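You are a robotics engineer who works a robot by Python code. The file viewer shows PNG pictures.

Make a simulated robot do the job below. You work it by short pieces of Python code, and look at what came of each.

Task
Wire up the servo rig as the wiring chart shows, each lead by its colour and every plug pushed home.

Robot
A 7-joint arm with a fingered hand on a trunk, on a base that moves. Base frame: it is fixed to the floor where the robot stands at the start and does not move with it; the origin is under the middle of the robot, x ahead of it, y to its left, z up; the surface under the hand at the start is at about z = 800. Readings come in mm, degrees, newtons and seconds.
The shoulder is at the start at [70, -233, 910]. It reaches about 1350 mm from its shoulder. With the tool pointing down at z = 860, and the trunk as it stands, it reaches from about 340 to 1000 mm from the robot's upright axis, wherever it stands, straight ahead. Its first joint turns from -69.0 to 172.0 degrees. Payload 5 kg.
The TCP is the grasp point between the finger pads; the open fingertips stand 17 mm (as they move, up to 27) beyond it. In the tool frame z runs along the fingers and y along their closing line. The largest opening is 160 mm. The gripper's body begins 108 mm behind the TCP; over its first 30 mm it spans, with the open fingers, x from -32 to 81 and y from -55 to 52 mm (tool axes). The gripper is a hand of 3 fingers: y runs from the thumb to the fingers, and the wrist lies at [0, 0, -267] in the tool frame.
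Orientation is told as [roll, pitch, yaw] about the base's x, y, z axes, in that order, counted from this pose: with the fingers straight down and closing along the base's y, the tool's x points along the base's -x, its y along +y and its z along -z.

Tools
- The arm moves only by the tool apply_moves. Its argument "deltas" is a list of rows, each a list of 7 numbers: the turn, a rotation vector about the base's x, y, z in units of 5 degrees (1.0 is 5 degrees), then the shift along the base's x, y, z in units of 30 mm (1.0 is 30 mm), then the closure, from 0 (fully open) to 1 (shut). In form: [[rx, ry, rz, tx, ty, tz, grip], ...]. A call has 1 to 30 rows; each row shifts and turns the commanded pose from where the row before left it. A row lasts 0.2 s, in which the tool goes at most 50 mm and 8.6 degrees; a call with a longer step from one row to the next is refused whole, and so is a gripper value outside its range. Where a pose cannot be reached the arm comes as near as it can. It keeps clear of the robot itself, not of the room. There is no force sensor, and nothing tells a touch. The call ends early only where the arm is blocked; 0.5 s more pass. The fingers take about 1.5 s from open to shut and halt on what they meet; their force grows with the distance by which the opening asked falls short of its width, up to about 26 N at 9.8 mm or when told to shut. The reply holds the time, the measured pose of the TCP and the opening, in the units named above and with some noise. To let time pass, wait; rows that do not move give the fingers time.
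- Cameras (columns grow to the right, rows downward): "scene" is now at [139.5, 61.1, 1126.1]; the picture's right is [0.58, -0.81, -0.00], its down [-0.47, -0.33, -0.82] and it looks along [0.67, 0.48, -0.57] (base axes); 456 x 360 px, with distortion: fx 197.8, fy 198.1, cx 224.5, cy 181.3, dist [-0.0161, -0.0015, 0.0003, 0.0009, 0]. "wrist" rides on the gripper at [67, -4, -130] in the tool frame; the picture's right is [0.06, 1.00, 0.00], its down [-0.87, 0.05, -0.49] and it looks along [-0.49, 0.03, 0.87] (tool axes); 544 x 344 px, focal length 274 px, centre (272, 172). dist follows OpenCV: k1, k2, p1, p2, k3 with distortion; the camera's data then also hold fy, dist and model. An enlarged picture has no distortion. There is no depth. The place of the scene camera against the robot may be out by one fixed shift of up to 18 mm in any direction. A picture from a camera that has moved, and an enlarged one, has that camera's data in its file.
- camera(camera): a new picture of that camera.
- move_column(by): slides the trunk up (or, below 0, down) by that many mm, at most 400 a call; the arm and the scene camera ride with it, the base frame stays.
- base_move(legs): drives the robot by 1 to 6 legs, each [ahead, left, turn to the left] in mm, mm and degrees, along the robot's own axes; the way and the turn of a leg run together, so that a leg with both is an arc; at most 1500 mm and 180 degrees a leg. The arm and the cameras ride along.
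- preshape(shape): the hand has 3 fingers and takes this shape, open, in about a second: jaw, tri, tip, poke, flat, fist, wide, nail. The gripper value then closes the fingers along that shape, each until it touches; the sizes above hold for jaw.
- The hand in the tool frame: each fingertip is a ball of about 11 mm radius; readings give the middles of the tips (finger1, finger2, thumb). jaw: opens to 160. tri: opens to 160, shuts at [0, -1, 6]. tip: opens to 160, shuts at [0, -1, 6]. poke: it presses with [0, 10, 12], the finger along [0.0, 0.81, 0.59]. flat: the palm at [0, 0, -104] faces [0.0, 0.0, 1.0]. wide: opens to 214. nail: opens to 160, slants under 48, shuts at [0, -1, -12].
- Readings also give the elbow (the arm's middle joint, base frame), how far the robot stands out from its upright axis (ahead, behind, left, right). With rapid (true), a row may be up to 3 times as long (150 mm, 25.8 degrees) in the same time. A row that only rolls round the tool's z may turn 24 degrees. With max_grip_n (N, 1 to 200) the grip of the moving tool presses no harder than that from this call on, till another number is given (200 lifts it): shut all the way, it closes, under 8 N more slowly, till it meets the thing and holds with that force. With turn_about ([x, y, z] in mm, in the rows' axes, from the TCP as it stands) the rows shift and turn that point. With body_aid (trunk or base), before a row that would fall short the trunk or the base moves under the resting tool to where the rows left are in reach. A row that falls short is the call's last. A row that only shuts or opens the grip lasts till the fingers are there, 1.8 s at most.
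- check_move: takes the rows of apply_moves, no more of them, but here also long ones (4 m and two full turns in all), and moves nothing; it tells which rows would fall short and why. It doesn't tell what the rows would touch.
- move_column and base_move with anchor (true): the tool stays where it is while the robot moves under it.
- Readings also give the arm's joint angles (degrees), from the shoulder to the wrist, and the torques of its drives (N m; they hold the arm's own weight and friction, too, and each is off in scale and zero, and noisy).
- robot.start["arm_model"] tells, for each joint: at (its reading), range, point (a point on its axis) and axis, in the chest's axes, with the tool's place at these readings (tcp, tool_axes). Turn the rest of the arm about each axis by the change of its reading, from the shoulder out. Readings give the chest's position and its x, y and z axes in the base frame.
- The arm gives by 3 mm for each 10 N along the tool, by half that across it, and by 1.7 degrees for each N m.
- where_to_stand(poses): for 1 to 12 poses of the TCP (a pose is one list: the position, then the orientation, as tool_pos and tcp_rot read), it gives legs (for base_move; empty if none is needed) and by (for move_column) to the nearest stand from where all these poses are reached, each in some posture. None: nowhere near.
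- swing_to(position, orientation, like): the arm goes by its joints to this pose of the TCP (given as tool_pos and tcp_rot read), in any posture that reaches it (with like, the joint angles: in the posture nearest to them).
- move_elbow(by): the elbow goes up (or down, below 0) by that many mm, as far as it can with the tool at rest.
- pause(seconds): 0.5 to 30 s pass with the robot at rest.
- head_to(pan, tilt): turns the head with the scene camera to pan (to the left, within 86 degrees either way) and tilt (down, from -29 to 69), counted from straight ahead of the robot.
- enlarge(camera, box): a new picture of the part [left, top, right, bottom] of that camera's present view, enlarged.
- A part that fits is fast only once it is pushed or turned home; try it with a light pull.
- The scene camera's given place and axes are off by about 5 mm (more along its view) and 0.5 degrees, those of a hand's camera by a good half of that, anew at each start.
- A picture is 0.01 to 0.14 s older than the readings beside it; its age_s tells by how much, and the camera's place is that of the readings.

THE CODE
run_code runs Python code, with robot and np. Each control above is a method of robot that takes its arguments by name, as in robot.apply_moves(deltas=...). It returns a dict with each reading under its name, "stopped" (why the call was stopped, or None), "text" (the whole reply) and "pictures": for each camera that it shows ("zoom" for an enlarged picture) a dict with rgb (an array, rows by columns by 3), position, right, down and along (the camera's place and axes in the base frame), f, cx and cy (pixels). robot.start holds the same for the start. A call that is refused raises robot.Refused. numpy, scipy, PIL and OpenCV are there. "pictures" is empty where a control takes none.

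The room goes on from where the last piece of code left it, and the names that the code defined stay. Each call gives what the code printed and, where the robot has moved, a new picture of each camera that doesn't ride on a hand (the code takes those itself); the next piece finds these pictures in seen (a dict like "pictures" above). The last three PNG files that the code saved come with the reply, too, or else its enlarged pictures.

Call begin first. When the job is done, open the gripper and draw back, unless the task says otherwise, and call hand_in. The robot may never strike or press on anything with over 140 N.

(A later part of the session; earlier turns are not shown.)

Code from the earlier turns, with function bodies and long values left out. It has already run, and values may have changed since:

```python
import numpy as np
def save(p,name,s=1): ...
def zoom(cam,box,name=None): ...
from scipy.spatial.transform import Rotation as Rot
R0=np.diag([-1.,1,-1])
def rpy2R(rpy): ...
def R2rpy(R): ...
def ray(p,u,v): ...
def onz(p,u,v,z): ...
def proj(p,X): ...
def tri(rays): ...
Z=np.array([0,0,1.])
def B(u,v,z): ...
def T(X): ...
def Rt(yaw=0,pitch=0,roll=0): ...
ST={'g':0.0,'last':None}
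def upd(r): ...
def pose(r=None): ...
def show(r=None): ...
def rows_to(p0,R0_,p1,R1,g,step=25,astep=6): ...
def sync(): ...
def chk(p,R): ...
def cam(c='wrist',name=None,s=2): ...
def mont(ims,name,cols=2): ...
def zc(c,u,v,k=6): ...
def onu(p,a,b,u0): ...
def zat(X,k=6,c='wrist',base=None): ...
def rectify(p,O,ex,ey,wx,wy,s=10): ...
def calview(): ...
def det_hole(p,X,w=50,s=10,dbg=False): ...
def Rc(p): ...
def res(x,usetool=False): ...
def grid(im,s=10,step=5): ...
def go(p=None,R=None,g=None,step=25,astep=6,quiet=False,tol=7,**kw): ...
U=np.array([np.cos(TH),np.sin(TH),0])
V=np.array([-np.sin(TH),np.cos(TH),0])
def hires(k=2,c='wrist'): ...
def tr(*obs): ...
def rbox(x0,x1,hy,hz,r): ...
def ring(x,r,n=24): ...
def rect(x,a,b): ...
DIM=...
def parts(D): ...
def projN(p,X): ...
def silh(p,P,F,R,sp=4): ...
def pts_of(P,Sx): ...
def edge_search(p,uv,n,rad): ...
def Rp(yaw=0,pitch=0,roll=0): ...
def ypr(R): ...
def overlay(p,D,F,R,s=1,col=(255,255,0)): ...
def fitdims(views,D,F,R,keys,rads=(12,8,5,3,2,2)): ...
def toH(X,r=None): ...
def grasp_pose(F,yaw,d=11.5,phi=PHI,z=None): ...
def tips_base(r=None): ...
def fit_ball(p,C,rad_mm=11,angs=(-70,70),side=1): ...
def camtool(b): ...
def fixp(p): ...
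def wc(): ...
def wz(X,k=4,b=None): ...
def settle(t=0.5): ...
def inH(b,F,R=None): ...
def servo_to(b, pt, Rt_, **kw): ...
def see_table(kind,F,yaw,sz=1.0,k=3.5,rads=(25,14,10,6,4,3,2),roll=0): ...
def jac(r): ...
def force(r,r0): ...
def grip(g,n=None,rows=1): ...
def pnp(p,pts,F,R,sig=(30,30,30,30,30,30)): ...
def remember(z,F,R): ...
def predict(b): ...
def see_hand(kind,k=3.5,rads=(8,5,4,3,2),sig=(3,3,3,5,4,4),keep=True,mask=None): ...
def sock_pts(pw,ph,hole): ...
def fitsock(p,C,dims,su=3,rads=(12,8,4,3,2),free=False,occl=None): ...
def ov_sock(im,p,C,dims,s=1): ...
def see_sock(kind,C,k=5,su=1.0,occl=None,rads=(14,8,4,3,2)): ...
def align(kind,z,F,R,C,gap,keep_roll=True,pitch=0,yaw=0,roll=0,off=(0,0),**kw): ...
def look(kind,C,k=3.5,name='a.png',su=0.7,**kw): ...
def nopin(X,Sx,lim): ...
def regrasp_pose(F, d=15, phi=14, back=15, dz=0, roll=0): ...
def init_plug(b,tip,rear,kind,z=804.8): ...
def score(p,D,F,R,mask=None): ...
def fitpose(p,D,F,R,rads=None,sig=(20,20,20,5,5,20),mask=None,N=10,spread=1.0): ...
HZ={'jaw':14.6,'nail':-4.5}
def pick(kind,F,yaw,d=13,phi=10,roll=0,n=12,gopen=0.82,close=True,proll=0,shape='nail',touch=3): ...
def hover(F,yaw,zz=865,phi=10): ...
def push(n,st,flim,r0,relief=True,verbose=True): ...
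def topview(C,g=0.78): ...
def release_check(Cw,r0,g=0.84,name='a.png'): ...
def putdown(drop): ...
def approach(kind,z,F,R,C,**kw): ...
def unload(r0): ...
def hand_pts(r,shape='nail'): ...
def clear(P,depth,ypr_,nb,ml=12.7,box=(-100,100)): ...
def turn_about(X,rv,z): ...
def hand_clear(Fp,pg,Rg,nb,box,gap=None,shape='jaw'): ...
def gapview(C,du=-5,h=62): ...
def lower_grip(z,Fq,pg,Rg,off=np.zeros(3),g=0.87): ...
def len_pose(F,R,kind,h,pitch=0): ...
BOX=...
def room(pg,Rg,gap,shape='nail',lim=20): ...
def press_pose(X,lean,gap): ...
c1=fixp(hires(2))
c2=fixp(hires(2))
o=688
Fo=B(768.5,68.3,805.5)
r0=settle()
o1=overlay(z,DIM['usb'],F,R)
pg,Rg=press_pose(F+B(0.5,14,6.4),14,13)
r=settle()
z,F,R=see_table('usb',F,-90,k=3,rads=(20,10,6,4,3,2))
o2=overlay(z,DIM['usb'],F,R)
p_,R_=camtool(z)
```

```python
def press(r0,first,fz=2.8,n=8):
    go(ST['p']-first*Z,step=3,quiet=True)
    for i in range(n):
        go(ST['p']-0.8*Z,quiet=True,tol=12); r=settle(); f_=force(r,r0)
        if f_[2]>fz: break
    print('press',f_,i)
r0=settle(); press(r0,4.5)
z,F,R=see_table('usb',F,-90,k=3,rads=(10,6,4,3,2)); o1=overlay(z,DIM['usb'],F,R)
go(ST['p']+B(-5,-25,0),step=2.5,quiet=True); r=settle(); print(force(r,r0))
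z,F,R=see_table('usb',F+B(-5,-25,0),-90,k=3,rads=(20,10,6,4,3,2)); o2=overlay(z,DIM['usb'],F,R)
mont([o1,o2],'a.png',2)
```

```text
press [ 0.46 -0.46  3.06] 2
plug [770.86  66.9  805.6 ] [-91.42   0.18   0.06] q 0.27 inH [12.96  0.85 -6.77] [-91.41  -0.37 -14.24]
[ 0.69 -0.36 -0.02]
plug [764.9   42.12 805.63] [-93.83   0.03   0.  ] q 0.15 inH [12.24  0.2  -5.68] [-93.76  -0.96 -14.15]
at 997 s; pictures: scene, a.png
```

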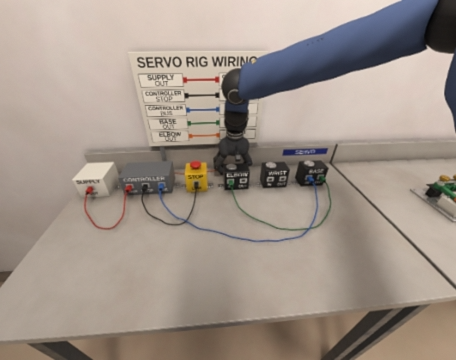

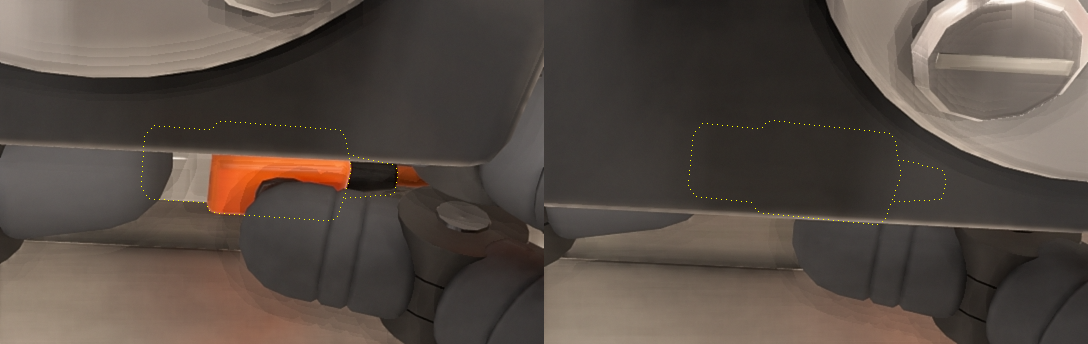

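```python
go(ST['p']+30*Z,step=5,quiet=True); settle()
b=wc(); z=wz(B(767,60,805),2.5,b); save(z,'a.png',2); print(T(camtool(b)[0]))
```

```text
[750.97  40.81 837.03]
at 999 s; pictures: scene, a.png
```

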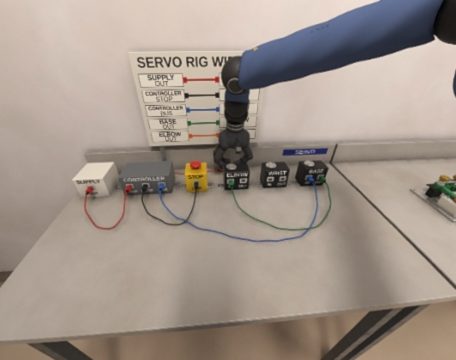

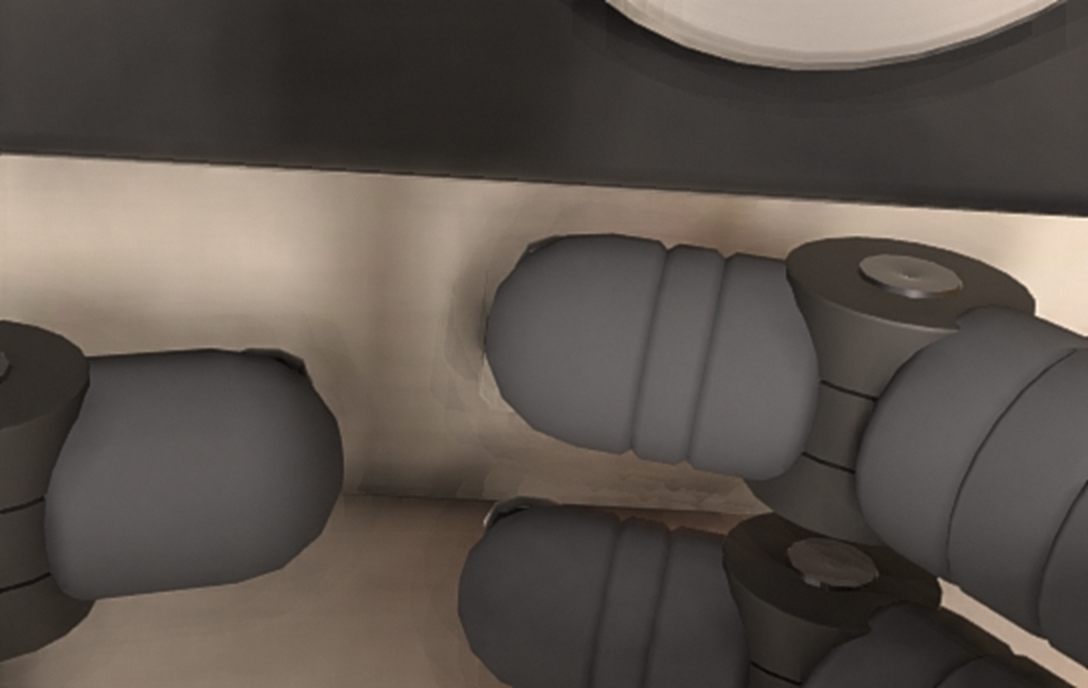

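```python
def straddle(F,lean,roll,gap=13,xb=16):
    Rg=rpy2R([0,0,0]); M=Rot.from_rotvec(-V*lean,degrees=True).as_matrix()@Rot.from_rotvec(U*roll,degrees=True).as_matrix()@Rp()
    y=gap/2+10; best=None
    def dist(Cc,r):
        d=np.abs(T(Cc-F)-[0,13,0])-[5.35,10.85,4.2]; return np.linalg.norm(np.maximum(d,0))-2.15-r
    for du in np.arange(-10,10,0.25):
        for h in np.arange(25,5,-0.1):
            mid=F+B(du,xb,h)
            if min(dist(mid+M@np.array([s_*15,0,0]),10.5) for s_ in (-1,1))<0: break
        if best is None or h<best[0]: best=(h,du)
    mid=F+B(best[1],xb,best[0]); pg=mid-M@np.array([0,y,12.])
    th=pg+M@np.array([0,-gap/2-11.5,13]); Bn=mid+M@np.array([-15,0,-11.5])
    return pg,M@R0,best,'thumb',T(th-F),round(dist(th,12.5),1),'Bnail z',round(Bn[2]-F[2]+6.4,1)
Fo=B(770.5,67.5,805.5)
for lean,roll in ((17,-12),(18,-14),(16,-10)):
    o=straddle(Fo,lean,roll); print(lean,roll,T(o[0]),o[2:],room(o[0],o[1],13))
for u_,v_,lean in ((757,60,12),(746,45,8),(743,0,7)):
    o=straddle(B(u_,v_,805.5),lean,-12); print(u_,v_,lean,T(o[0]),o[2:],room(o[0],o[1],13))
```

```text
17 -12 [769.43  64.87 808.76] ((np.float64(11.199999999999804), np.float64(-3.5)), 'thumb', array([ -5.88, -17.54,  18.99]), np.float64(10.0), 'Bnail z', np.float64(2.5)) {'fing-stop': 17.2, 'fing-back': 6.7, 'fing-chart': 18.6, 'palm-elbow': 17.8, 'palm-stop': 5.6, 'palm-chart': 9.1, 'cam-elbow': 12.7, 'cam-horn1': 6.5, 'plate-chart': -1.0}
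18 -14 [769.11  64.59 809.32] ((np.float64(11.099999999999802), np.float64(-3.75)), 'thumb', array([ -6.63, -17.23,  19.96]), np.float64(10.4), 'Bnail z', np.float64(2.3)) {'fing-stop': 14.3, 'fing-back': 6.7, 'palm-elbow': 16.7, 'palm-stop': 2.9, 'palm-btn': 16.3, 'palm-chart': 10.9, 'cam-elbow': 11.0, 'cam-horn1': 5.4, 'plate-chart': 0.7}
16 -10 [769.72  65.17 808.09] ((np.float64(11.199999999999804), np.float64(-3.25)), 'thumb', array([ -5.17, -17.8 ,  17.91]), np.float64(9.6), 'Bnail z', np.float64(2.6)) {'fing-stop': 18.1, 'fing-back': 6.7, 'fing-chart': 16.9, 'palm-elbow': 19.0, 'palm-stop': 8.5, 'palm-chart': 7.4, 'cam-elbow': 13.8, 'cam-horn1': 7.5, 'plate-chart': -2.7}
757 60 12 [755.98  57.37 809.17] ((np.float64(11.799999999999812), np.float64(-2.75)), 'thumb', array([ -4.44, -17.54,  19.77]), np.float64(10.5), 'Bnail z', np.float64(4.1)) {'fing-stop': 10.5, 'fing-back': 19.6, 'palm-elbow': 19.5, 'palm-stop': 13.7, 'palm-chart': 13.8, 'cam-horn1': 15.2, 'plate-chart': 2.4}
746 45 8 [745.41  42.37 809.37] ((np.float64(12.099999999999817), np.float64(-1.75)), 'thumb', array([ -2.88, -17.54,  20.17]), np.float64(10.7), 'Bnail z', np.float64(5.3)) {'fing-elbow': 17.0, 'palm-elbow': 19.3, 'palm-chart': 17.5, 'palm-horn1': 17.6, 'plate-chart': 5.0}
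743 0 7 [742.51  -2.63 809.45] ((np.float64(12.199999999999818), np.float64(-1.5)), 'thumb', array([ -2.49, -17.54,  20.29]), np.float64(10.8), 'Bnail z', np.float64(5.6)) {'fing-elbow': 10.5, 'palm-elbow': 13.5, 'palm-chart': 18.7, 'palm-horn1': 12.6, 'plate-chart': 5.9}
at 999 s; pictures: none, as the robot has not moved
```

```python
BOX['chart']=((785.5,803),(-66,366),(912,1300)); BOX['horn1']=((650,686),(39,73),(877,885)); BOX['stop']=((638.5,711.5),(145,220),(798,882))
for lean in (19,21,23):
  for roll in (-3,-6,-9):
    for gap,xb in ((13,19),(6,19)):
        o=straddle(Fo,lean,roll,gap,xb); rm=room(o[0],o[1],gap,lim=9); print(lean,roll,gap,T(o[0]),'thumb',o[5],'Bnail',o[7],rm)
```

```text
19 -3 13 [770.37  69.39 805.89] thumb 5.2 Bnail 1.6 {'fing-back': 8.2, 'cam-elbow': 6.8, 'cam-horn1': -0.5, 'plate-chart': 6.2}
19 -3 6 [770.43  72.89 805.71] thumb -0.8 Bnail 1.6 {'fing-back': 8.2, 'cam-elbow': 7.0, 'cam-horn1': -0.3, 'plate-chart': 6.2}
19 -6 13 [770.07  68.84 806.75] thumb 5.9 Bnail 1.6 {'fing-back': 7.8, 'cam-elbow': 7.4, 'cam-horn1': 0.9, 'plate-chart': 5.8}
19 -6 6 [770.19  72.32 806.4 ] thumb 0.0 Bnail 1.6 {'fing-back': 7.8, 'palm-stop': 5.7, 'cam-elbow': 7.2, 'cam-horn1': 0.6, 'plate-chart': 5.7}
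19 -9 13 [769.77  68.33 807.63] thumb 6.7 Bnail 1.7 {'fing-back': 7.4, 'palm-stop': 4.7, 'cam-elbow': 8.0, 'cam-horn1': 1.8, 'plate-chart': 5.2}
19 -9 6 [769.95  71.78 807.12] thumb 0.8 Bnail 1.7 {'fing-back': 7.4, 'palm-stop': 1.3, 'cam-elbow': 8.1, 'cam-horn1': 2.3, 'plate-chart': 5.1}
21 -3 13 [770.49  69.39 805.62] thumb 5.0 Bnail 0.8 {'fing-back': 8.7, 'cam-elbow': 2.3, 'cam-horn1': -2.7}
21 -3 6 [770.55  72.89 805.45] thumb -1.0 Bnail 0.8 {'fing-back': 8.7, 'cam-elbow': 2.5, 'cam-horn1': -2.7}
21 -6 13 [770.16  68.84 806.47] thumb 5.7 Bnail 0.8 {'fing-back': 8.2, 'cam-elbow': 3.0, 'cam-horn1': -1.5}
21 -6 6 [770.29  72.32 806.13] thumb -0.3 Bnail 0.8 {'fing-back': 8.2, 'palm-stop': 5.5, 'cam-elbow': 2.8, 'cam-horn1': -1.3}
21 -9 13 [769.82  68.33 807.34] thumb 6.4 Bnail 0.9 {'fing-back': 7.8, 'palm-stop': 4.7, 'cam-elbow': 4.1, 'cam-horn1': 0.4}
21 -9 6 [770.02  71.78 806.83] thumb 0.5 Bnail 0.9 {'fing-back': 7.8, 'palm-stop': 1.3, 'cam-elbow': 3.6, 'cam-horn1': -0.2}
23 -3 13 [770.59  69.39 805.46] thumb 4.9 Bnail 0.2 {'palm-elbow': 6.6, 'cam-elbow': -1.8, 'cam-horn1': -3.8}
23 -3 6 [770.67  72.89 805.3 ] thumb -1.3 Bnail 0.2 {'palm-elbow': 6.5, 'cam-elbow': -1.9, 'cam-horn1': -3.7}
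23 -6 13 [770.24  68.84 806.3 ] thumb 5.5 Bnail 0.2 {'fing-back': 8.6, 'palm-elbow': 6.8, 'cam-elbow': -1.5, 'cam-horn1': -3.5}
23 -6 6 [770.38  72.32 805.97] thumb -0.5 Bnail 0.2 {'fing-back': 8.6, 'palm-elbow': 7.0, 'palm-stop': 5.5, 'cam-elbow': -1.1, 'cam-horn1': -3.1}
23 -9 13 [769.87  68.33 807.17] thumb 6.2 Bnail 0.3 {'fing-back': 8.1, 'palm-elbow': 7.7, 'palm-stop': 4.7, 'cam-elbow': -0.4, 'cam-horn1': -1.7}
23 -9 6 [770.09  71.78 806.66] thumb 0.3 Bnail 0.3 {'fing-stop': 8.1, 'fing-back': 8.1, 'palm-elbow': 7.7, 'palm-stop': 1.3, 'cam-elbow': -0.9, 'cam-horn1': -2.2}
at 999 s; pictures: none, as the robot has not moved
```

```python
o=straddle(Fo,18,-7,13,17); print(T(o[0]),room(o[0],o[1],13,lim=9))
go(B(757,72,845),o[1],step=5,astep=2,quiet=True); r0=settle()
z,F,R=see_table('usb',Fo,-90,k=3.5,rads=(20,10,6,4,3,2),sz=0.5); o1=overlay(z,DIM['usb'],F,R)
Fo=F.copy(); o=straddle(Fo,18,-7,13,17)
servo_to(z,o[0]+B(-3,0,14),o[1],step=4,quiet=True); r=settle(); print(force(r,r0)); r0=r
z,F,R=see_table('usb',Fo,-90,k=3,rads=(14,8,4,3,2),sz=0.5); o2=overlay(z,DIM['usb'],F,R)
mont([o1,o2],'a.png',2); save(zat(F+90*Z,5,'scene'),'b.png',2)
```

```text
[769.81  66.66 807.18] {'fing-back': 7.6, 'cam-horn1': 3.4, 'plate-chart': 3.7}
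plug [769.89  66.68 805.45] [-89.66   0.44  -0.03] q 0.58 inH [  1.86  -2.5  -42.19] [-89.53   7.56 -17.61]
[-0.07 -0.21 -0.7 ]
plug [770.53  65.67 806.47] [-89.39   1.03  -0.08] q 0.47 inH [ -0.82   2.36 -15.77] [-89.94   7.9  -17.99]
at 1004 s; pictures: scene, a.png, b.png
```

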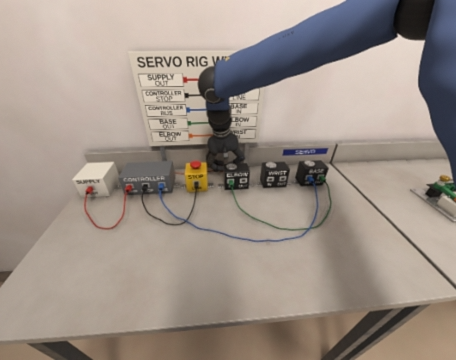

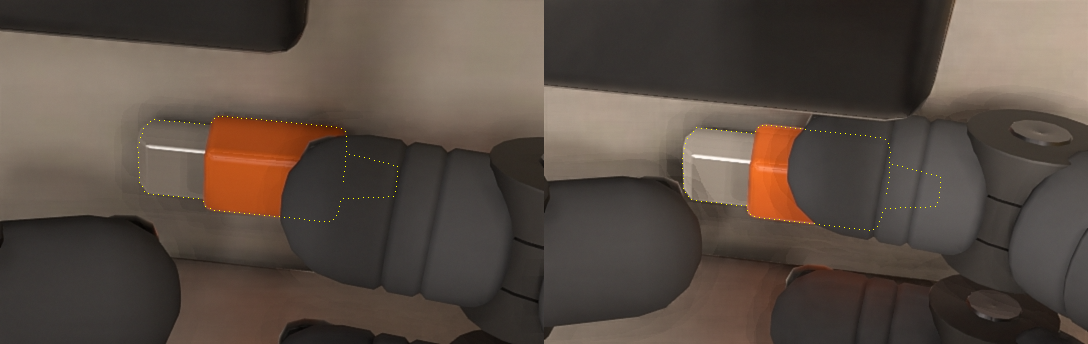

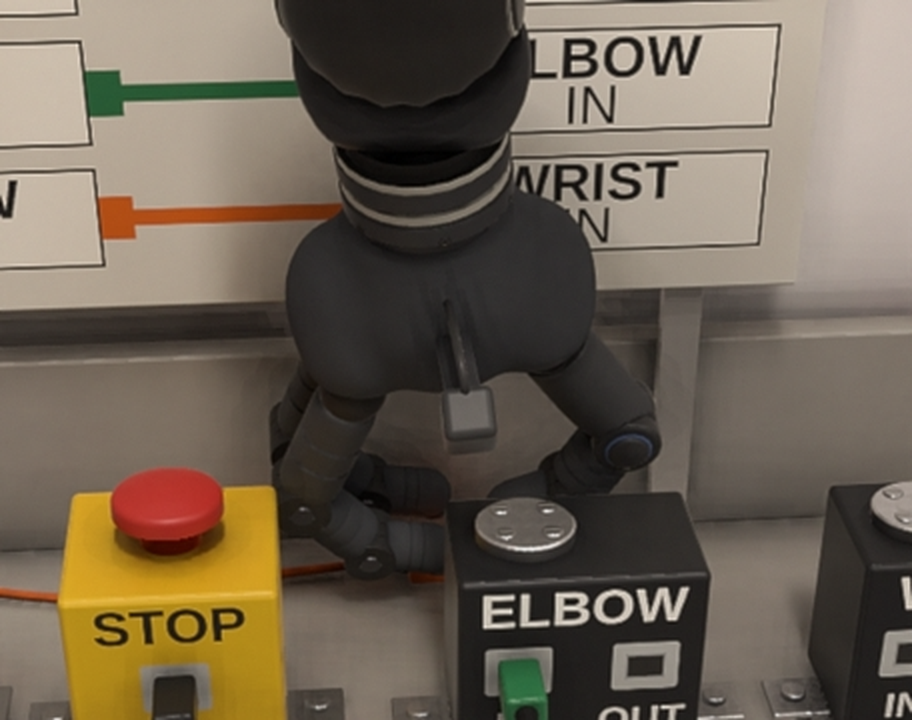

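```python
o=straddle(F,18,-7,13,17)
servo_to(z,o[0]+B(-0.5,0,5),o[1],step=3,quiet=True); r0=settle()
press(r0,1.5,fz=3.5,n=10); print(T(camtool(wc())[0]),T(o[0]))
z,F2,R2=see_table('usb',F,-90,k=3,rads=(10,6,4,3,2),sz=0.5); o1=overlay(z,DIM['usb'],F2,R2)
prev=o
for du,dv,lean in ((-6,-4,16),(-12,-9,13.5),(-18,-15,11),(-24,-22,8.5)):
    n=straddle(F+B(du,dv,0),lean,-7,13,17)
    go(ST['p']+n[0]-prev[0],n[1]@prev[1].T@ST['R'],step=2,astep=1,quiet=True); prev=n; r=settle(); f_=force(r,r0); print(f_,T(camtool(wc())[0]))
    if f_[2]<2.5: go(ST['p']-0.7*Z,quiet=True)
    if f_[2]>7: go(ST['p']+0.7*Z,quiet=True)
go(ST['p']+B(0,0,20),step=4,quiet=True); go(ST['p']+B(0,-18,40),g=0.72,step=8,quiet=True); settle()
b=fixp(hires(2)); save(b,'b.png'); mont([o1],'a.png',1)
```

```text
press [0.53 0.29 3.63] 4
[767.54  65.07 808.19] [769.84  64.83 808.16]
plug [768.75  66.69 806.45] [-90.93   0.16  -0.08] q 0.35 inH [ 0.6   1.87 -1.81] [-90.69   7.07 -18.21]
[2.78 1.83 5.94] [762.51  60.51 810.09]
[2.23 1.16 3.85] [755.32  56.2  808.57]
[1.8  1.02 2.77] [750.42  48.98 809.59]
[2.14 1.4  4.07] [745.04  42.52 809.48]
at 1021 s; pictures: scene, b.png, a.png
```

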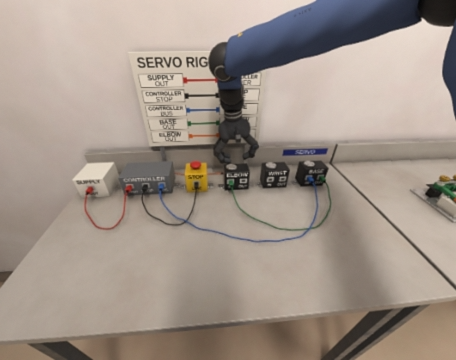

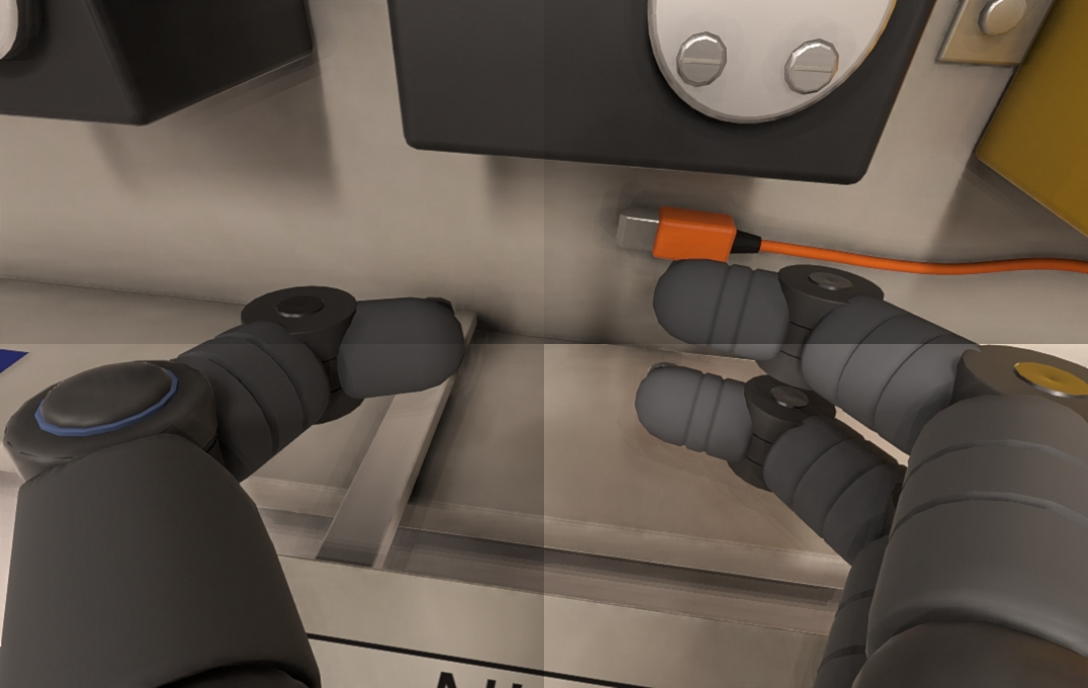

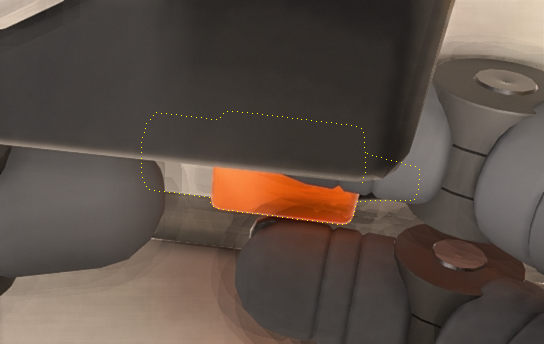

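```python
F,yaw=init_plug(b,(619,229),(761,245),'usb')
z,F,R=see_table('usb',F,yaw,k=4,rads=(10,6,4,3,2),sz=0.5); mont([overlay(z,DIM['usb'],F,R)],'a.png',1)
Fo=F.copy()
for u_,v_,lean in ((746,44,8.5),(744,0,8),(743,-50,8),(742,-100,7),(738,-150,3),(733,-200,0)):
    o=straddle(B(u_,v_,805.5),lean,-7,13,17); print(u_,v_,lean,T(o[0]),o[5],room(o[0],o[1],13,lim=12))
```

```text
len 49.54015986702837 yaw -91.08991255722286
plug [744.16  53.19 806.44] [-92.53  -0.43  -0.07] q 0.85 inH [ -9.36  35.42 -56.71] [-92.29   6.22  -9.13]
746 44 8.5 [745.46  43.16 807.81] 8.6 {'plate-chart': 8.1}
744 0 8 [743.63  -0.84 807.8 ] 8.6 {'fing-elbow': 10.0, 'plate-chart': 8.9}
743 -50 8 [742.63 -50.84 807.8 ] 8.6 {'fing-elbow': 9.0, 'plate-chart': 9.9}
742 -100 7 [ 741.71 -100.84  807.87] 8.7 {'plate-chart': 8.8}
738 -150 3 [ 737.77 -150.84  808.01] 8.8 {'fing-wrist': 8.3}
733 -200 0 [ 733.   -200.84  807.9 ] 8.8 {'fing-wrist': 6.5}
at 1021 s; pictures: a.png
```

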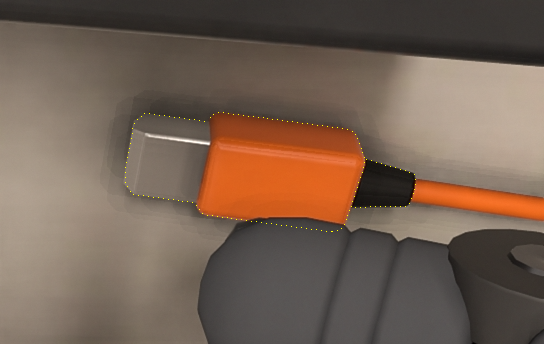

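```python
def len_pose2(F,yaw,h,lean,roll=0,ml=12.7):
    a=Rp(yaw)[:,0]; c=F+a*((ml+10.8)+(-26-6))/2
    M=Rot.from_rotvec(-V*lean,degrees=True).as_matrix()@Rot.from_rotvec(U*roll,degrees=True).as_matrix()@Rp(yaw+90)
    c[2]=F[2]-6.4+11.5+15*np.sin(np.radians(lean))-26*np.sin(np.radians(roll))+h
    c=c+U*0.6
    return c-M@np.array([0,-0.7,12.]),M@R0
yo=-91.5
pg,Rg=len_pose2(Fo,yo,0,7.5,2); print(T(pg),room(pg,Rg,45,lim=12),room(pg+40*Z,Rg,45,lim=12))
ST['g']=0.715
servo_to(z,pg+45*Z,Rg,step=6,quiet=True); r0=settle()
z,F,R=see_table('usb',Fo,-92.5,k=3.5,rads=(14,8,4,3,2),sz=0.5); o1=overlay(z,DIM['usb'],F,R)
pg,Rg=len_pose2(F,yo,0,7.5,2)
servo_to(z,pg+6*Z,Rg,step=4,quiet=True); r=settle(); print(force(r,r0)); r0=r
press(r0,2,fz=2.8,n=10); print(T(camtool(wc())[0]),T(pg))
r=grip(0.82,12,4); print(force(r,r0))
go(ST['p']+8*Z,step=2,quiet=True); r=settle(1); print(r['finger_gap'],r['fingertips'])
b=fixp(hires(2)); save(b,'b.png'); mont([o1],'a.png',1)
```

```text
[746.45  58.55 800.73] {'fing-stop': 1.2, 'plate-chart': 5.0} {'fing-stop': 4.4, 'plate-chart': 5.0}
plug [745.57  50.84 806.26] [-92.49  -0.33   0.71] q 0.91 inH [ -6.48  -7.15 -40.06] [-90.85  -2.62  -6.39]
[ 0.21  0.03 -1.21]
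press [0.42 0.85 3.57] 4
[746.7   57.6  799.83] [747.86  56.21 800.55]
gap 30.4 [[15.1, 26.6, -11.5], [-14.7, 23.2, -12.3], [0.1, -25.9, -13.8]]
[-0.24 -0.28  5.12]
29.0 [[15.5, 25.9, -11.5], [-15.5, 23.3, -11.5], [-0.5, -27.0, -13.1]]
at 1036 s; pictures: scene, b.png, a.png
```

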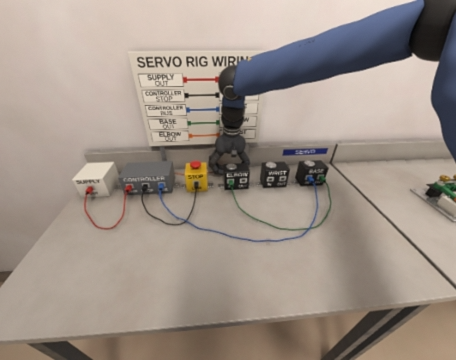

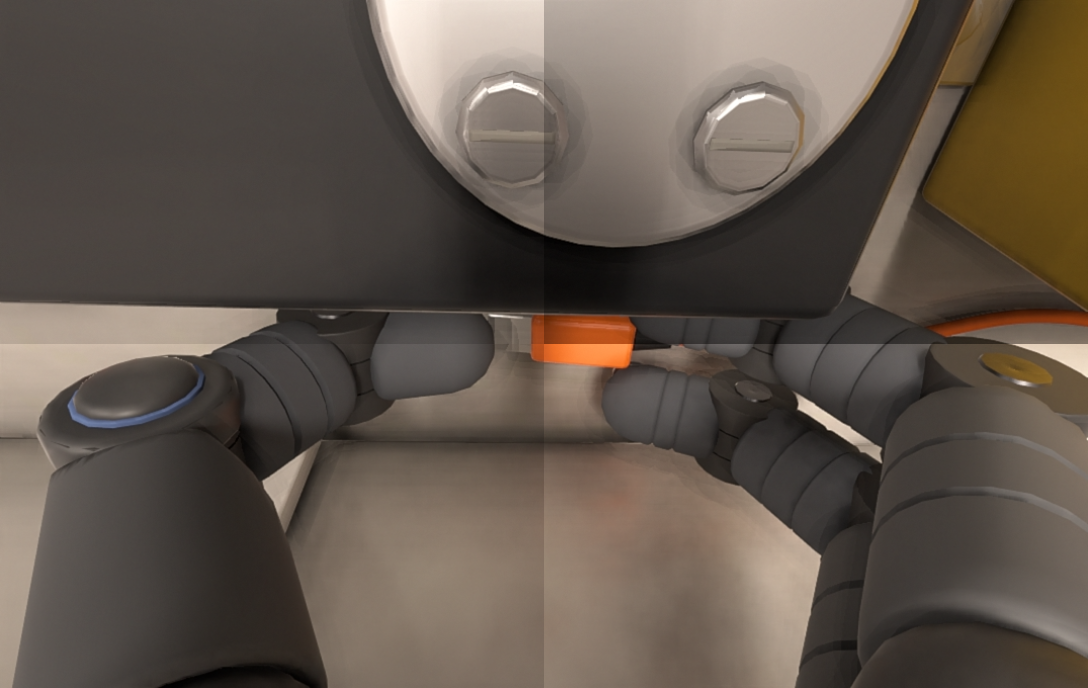

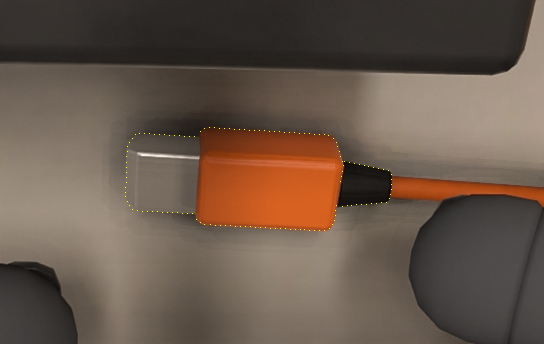

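```python
Rg=Rt(0,-7,2); print(room(B(744,-30,806),Rg,29,lim=12))
go(ST['p']+B(-2,-88,-1),Rg@np.eye(3),step=4,quiet=True); r=settle(); show(); print(r['fingertips'],T(camtool(wc())[0]))
b=wc(); z=wz(camtool(b)[0]+B(0,-5,6),3,b); save(z,'a.png',2)
```

```text
{'fing-elbow': 10.0, 'plate-chart': 7.0}
t 1041.8 uvz [744.85 -29.94 807.2 ] rpy [ 2.3 -6.4 -0.1] gap 28.8 j [ 124.   29. -126.   98.  -62.   21.   67.] stop None
[[15.5, 25.9, -11.5], [-15.0, 24.3, -11.2], [-0.5, -27.0, -13.1]] [745.41 -31.24 807.06]
at 1042 s; pictures: scene, a.png
```

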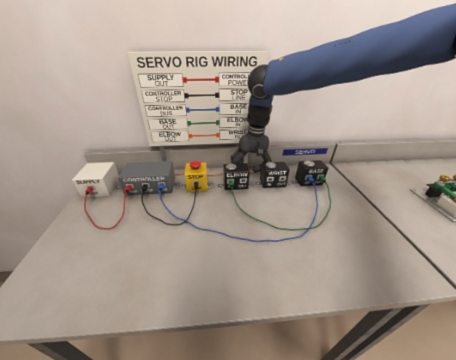

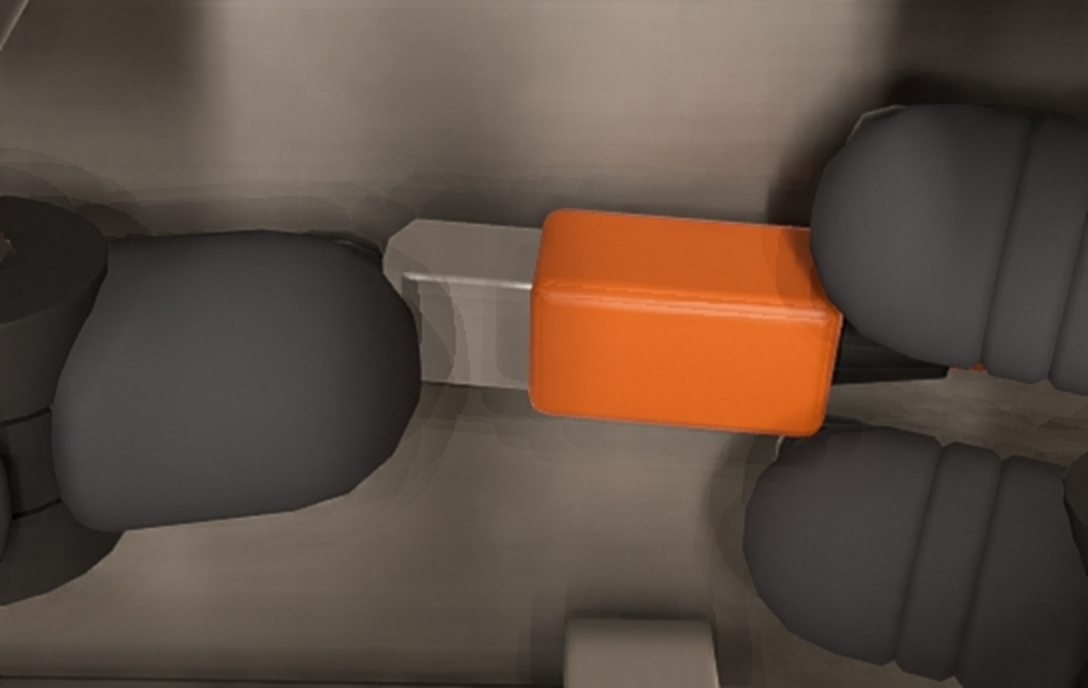

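```python
go(ST['p']+B(-1,-100,0),step=4,quiet=True); r=settle(); print(r['fingertips'],room(B(743,-130,806),ST['R'],29,lim=12))
print(room(B(733.5,-193,804),Rt(0,-1,1),29,lim=12))
go(ST['p']+B(-10.5,-62,-1),Rt(0,-1,1),step=4,quiet=True); r0=settle(); print(r0['fingertips'],T(camtool(wc())[0]))
for i in range(8):
    go(ST['p']-1.2*Z,quiet=True,tol=12);r=settle();f_=force(r,r0)
    if f_[2]>1.5: break
print(f_,i); grip(0.72); go(ST['p']+25*Z,step=5,quiet=True); settle()
z,F,R=see_table('usb',B(733,-199,805.5),-91,k=3,rads=(30,20,14,8,4,3,2)); mont([overlay(z,DIM['usb'],F,R,2)],'a.png',1)
```

```text
[[15.5, 25.9, -11.5], [-15.0, 24.3, -11.2], [-0.5, -27.0, -13.1]] {'fing-wrist': 8.5}
{'fing-wrist': 5.8}
[[15.5, 25.9, -11.5], [-15.0, 24.3, -11.2], [-0.5, -27.0, -13.1]] [ 733.42 -192.33  806.16]
[-0.64 -0.06  1.53] 2
gap 46.9 [[15.3, 32.7, -10.5], [-14.9, 32.9, -11.3], [0.7, -34.6, -12.6]]
plug [ 733.66 -200.49  806.98] [-90.99  -0.47   1.05] q 0.91 inH [  0.16  -5.94 -21.78] [-91.01  -1.68   0.51]
at 1058 s; pictures: scene, a.png
```

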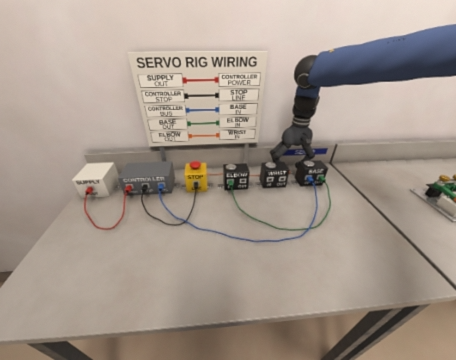

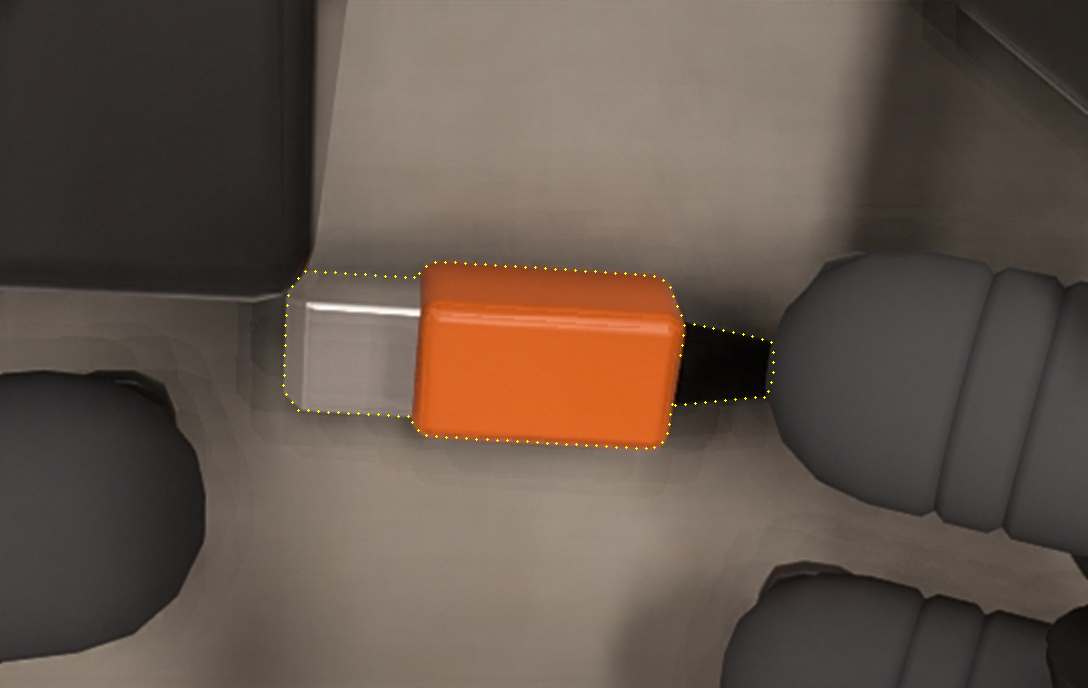

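```python
grip(0.92); b=wc()
Rg=Rt(0,-3); ball=F+B(7.5+10.5+3,15,-6.4+11.5+1.0)
pg=ball-(Rg@R0)@np.array([-15,17,12.]); print(T(pg),room(pg,Rg,13,lim=12))
servo_to(b,pg+25*Z,Rg,step=8,quiet=True); r0=settle(); b=wc()
servo_to(b,pg+8*Z,Rg,step=5,quiet=True); r=settle(); print(force(r,r0)); 
z,F,R=see_table('usb',F,-91,k=3,rads=(25,14,8,4,3,2)); o1=overlay(z,DIM['usb'],F,R)
go(ST['p']+(F[2]+6.1-T(camtool(z)[0]+(Rg@R0)@np.array([-15,17,12.]))[2])*Z,step=3,quiet=True); r=settle(); print(force(r,r0),T(camtool(wc())[0]))
go(ST['p']-14*U,step=2,quiet=True); r=settle(); print(force(r,r0))
z,F,R=see_table('usb',F-10*U,-91,k=3,rads=(30,20,14,8,4,3,2)); o2=overlay(z,DIM['usb'],F,R)
go(ST['p']-np.clip(T(F)[0]-714,0,11)*U,step=2,quiet=True); r=settle(); print(force(r,r0))
go(ST['p']+3*U,step=2,quiet=True); r=settle()
z,F,R=see_table('usb',B(714,T(F)[1],F[2]),ypr(R)[0]-2,k=3,rads=(30,20,14,8,4,3,2)); o3=overlay(z,DIM['usb'],F,R)
mont([o1,o2,o3],'a.png')
```

```text
gap 13.1 [[15.7, 16.3, -12.8], [-14.8, 17.1, -11.9], [-0.3, -19.5, -14.0]]
[ 770.27 -202.49  801.88] {'fing-back': 5.2}
[ 0.1  -0.03 -0.2 ]
plug [ 732.9  -200.14  807.56] [-91.11  -0.9    0.59] q 0.95 inH [-37.38   2.07  -1.26] [-91.18  -0.67  -2.36]
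[ 0.31  0.28 -0.27] [ 770.37 -203.47  800.84]
[ 0.33 -0.49  0.94]
plug [ 723.38 -200.37  805.77] [-92.48  -0.96   0.7 ] q 0.91 inH [-33.15   3.22   7.66] [-92.59  -0.8   -2.24]
[ 0.38 -0.15  1.77]
plug [ 713.67 -200.01  806.39] [-94.97  -0.7   -0.45] q 0.83 inH [-36.25   3.78   7.15] [-95.04  -0.69  -3.36]
at 1070 s; pictures: scene, a.png
```

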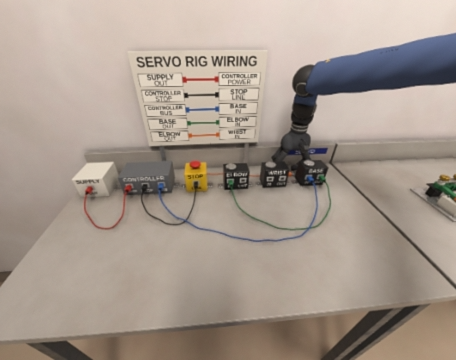

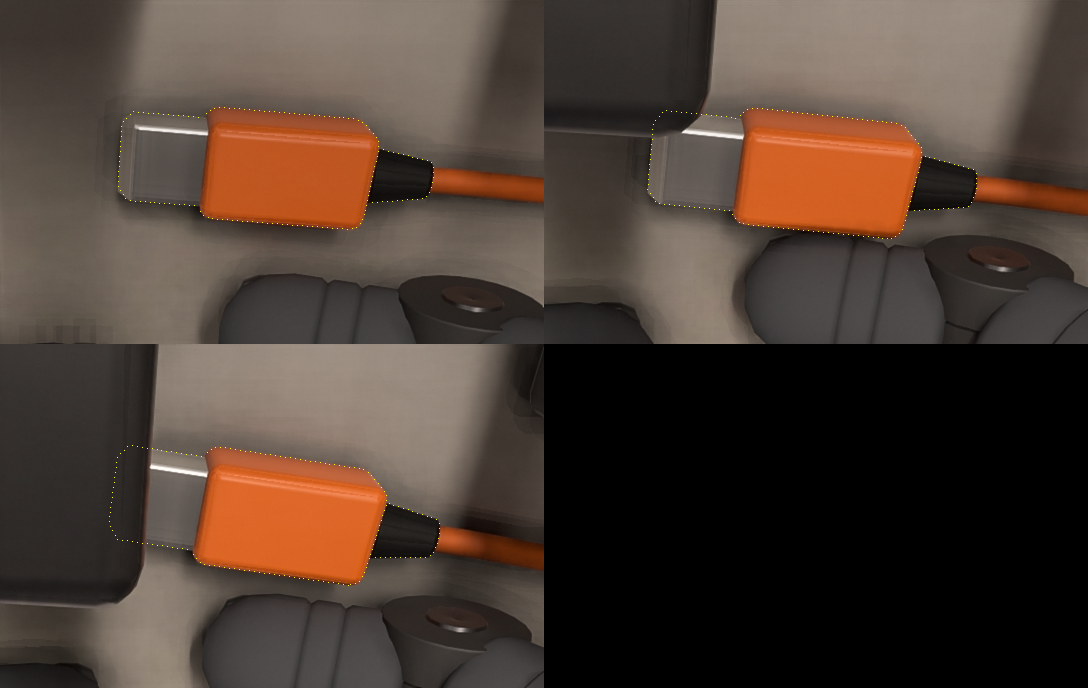

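```python
Fr=F.copy(); yawr=ypr(R)[0]
print(T(Fr),yawr, T(ST['p']))
go(ST['p']+B(0,0,20),step=5)
go(ST['p']+B(-5,0,90))
pg,Rg=grasp_pose(Fr,yawr,13,9)
print(T(pg))
pg0=pg.copy(); pg0[2]=798.5
print(room(pg0,Rg,23))
show()
import inspect
```

```text
[ 713.67 -200.01  806.39] -94.97392156813643 [ 753.9  -201.56  800.94]
t 1071.3 uvz [ 750.65 -201.77  821.  ] rpy [-0.2 -2.9  0.1] gap 12.9 j [ 126.   38. -131.   93.  -70.   24.   50.] stop None
   err [-3.24 -0.21  0.06] [0.11 0.49 0.17]
t 1072.6 uvz [ 746.7  -202.86  910.6 ] rpy [-0.2 -3.   0.1] gap 12.9 j [ 131.   37. -130.   90.  -75.   29.   47.] stop None
   err [-2.2  -1.3  -0.34] [0.11 0.39 0.17]
[ 714.67 -174.93  806.39]
{'fing-base': 13.1, 'fing-wrist': 11.9, 'fing-back': 7.1, 'fing-br1': 2.1, 'fing-br2': -0.2, 'palm-horn3': 13.5}
t 1072.6 uvz [ 746.7  -202.86  910.6 ] rpy [-0.2 -3.   0.1] gap 12.9 j [ 131.   37. -130.   90.  -75.   29.   47.] stop None
at 1073 s; pictures: scene
```

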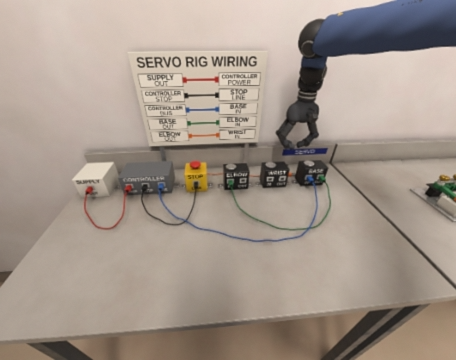

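```python
print(BOX)
b=wc()
save(b,'w.png') if False else None
from PIL import Image
Image.fromarray(b['rgb']).resize((1088,688)).save('w.png')
```

```text
{'base': ((638.5, 698.5), (-297, -208.4), (798, 877)), 'wrist': ((638.5, 698.5), (-150.6, -62), (798, 877)), 'elbow': ((638.5, 698), (-3, 85.5), (798, 877)), 'stop': ((638.5, 711.5), (145, 220), (798, 882)), 'btn': ((656, 694), (165, 203), (882, 901)), 'ctl': ((638, 734.5), (276, 445), (798, 878)), 'sup': ((637, 748), (496, 598), (798, 878)), 'back': ((803, 816), (-900, 610), (798, 890)), 'post1': ((790, 803), (-26, -11), (798, 920)), 'post2': ((790, 803), (313, 328), (798, 920)), 'chart': ((785.5, 803), (-66, 366), (912, 1300)), 'wall': ((826, 900), (-900, 900), (0, 2000)), 'br1': ((658, 680), (-208, -186), (798, 804)), 'br2': ((658, 680), (-174, -151), (798, 804)), 'horn1': ((650, 686), (39, 73), (877, 885)), 'horn2': ((650, 686), (-105, -68), (877, 885)), 'horn3': ((650, 686), (-252, -214), (877, 885))}
at 1073 s; pictures: w.png
```

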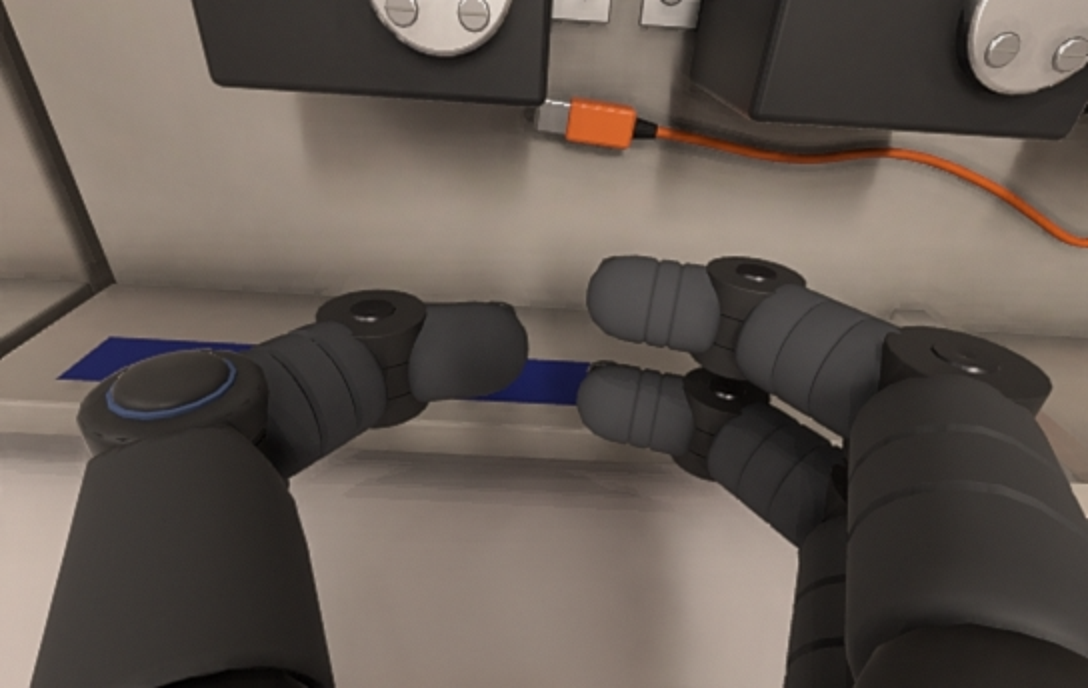

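```python
go(ST['p']+B(-5,0,25),quiet=True)
pg,Rg=grasp_pose(Fr,yawr,13,9)
ph=pg.copy(); ph[2]=935
print(chk(ph,Rg))
go(ph,Rg,g=0.85,step=20,astep=7)
ph[2]=915; go(ph); sync(); settle()
z,F,R=see_table('usb',Fr,yawr)
mont([overlay(z,DIM['usb'],F,R)],'a.png')
Image.fromarray(wc()['rgb']).resize((1088,688)).save('w.png')
```

```text
every row is in reach
fingertips at the last pose, as now bent (base frame): [[740.0, 80.0, 948.0], [752.0, 53.0, 947.0], [713.0, 53.0, 948.0]]
t 1076.5 uvz [ 711.67 -177.15  935.6 ] rpy [  0.2   0.7 -86. ] gap 24.0 j [ 134.   36. -130.   93.  -76.   34.  135.] stop None
   err [-3.   -2.22  0.6 ] [ 0.71 -0.15 -0.03]
t 1077.1 uvz [ 711.07 -176.1   914.6 ] rpy [  0.1   0.7 -85.9] gap 24.0 j [ 133.   36. -130.   94.  -76.   32.  136.] stop None
   err [-3.6  -1.17 -0.4 ] [ 0.71 -0.05  0.07]
plug [ 712.69 -199.27  805.29] [-94.32   0.59   1.61] q 0.91 inH [  25.01   -0.12 -109.98] [-8.35 -0.17  1.55]
at 1078 s; pictures: scene, a.png, w.png
```

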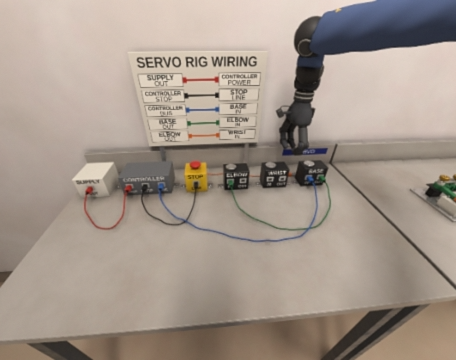

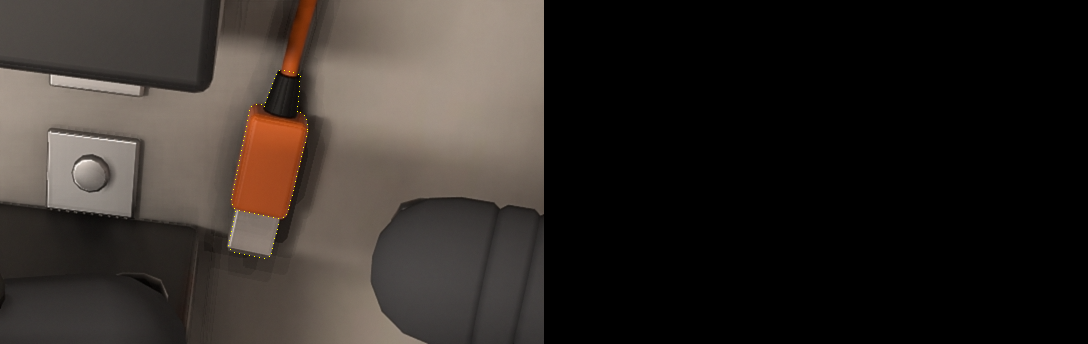

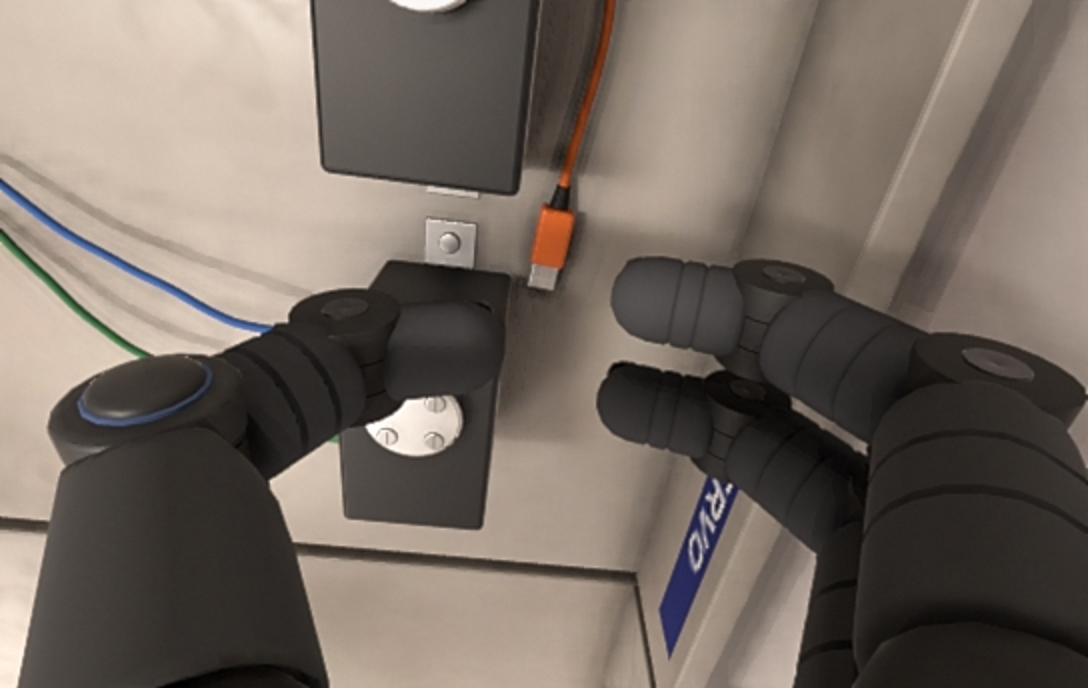

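```python
for h in (70,40):
    pg,Rg=grasp_pose(F,ypr(R)[0],13,9); pg[2]=F[2]+HZ['nail']+h
    servo_to(z,pg,Rg,step=10); r=settle()
    if h==70: r00=r
    print(force(r,r00))
    z,F,R=see_table('usb',F,ypr(R)[0],rads=(14,8,4,3,2))
pg0=pg.copy();pg0[2]=798.5;print(room(pg0,Rg,24))
mont([overlay(z,DIM['usb'],F,R)],'a.png')
Image.fromarray(wc()['rgb']).resize((1088,688)).save('w.png')
```

```text
t 1079.4 uvz [ 714.4  -174.05  869.3 ] rpy [ -0.1  -0.1 -85.4] gap 24.0 j [ 130.   36. -130.   95.  -73.   29.  138.] stop None
   err [ 0.73  0.47 -0.81] [-0.06  0.02 -0.15]
[ 0.  0. -0.]
plug [ 713.11 -197.74  804.81] [-94.37   0.49   0.17] q 0.84 inH [ 25.32  -3.65 -65.07] [-9.05  0.62  0.3 ]
t 1080.9 uvz [ 712.43 -175.5   840.  ] rpy [ -0.1  -0.2 -85.4] gap 24.0 j [ 128.   37. -130.   97.  -72.   27.  138.] stop None
   err [-0.25 -0.4  -0.6 ] [-0.28  0.14 -0.1 ]
[-0.11 -0.09 -0.12]
plug [ 711.93 -198.68  806.28] [-94.56   0.86  -0.6 ] q 0.88 inH [ 24.25  -1.24 -34.88] [-9.19  1.05 -0.47]
{'fing-base': 14.6, 'fing-wrist': 10.1, 'fing-back': 7.2, 'fing-br1': 2.2, 'fing-br2': -1.0, 'palm-horn3': 13.6}
at 1081 s; pictures: scene, a.png, w.png
```

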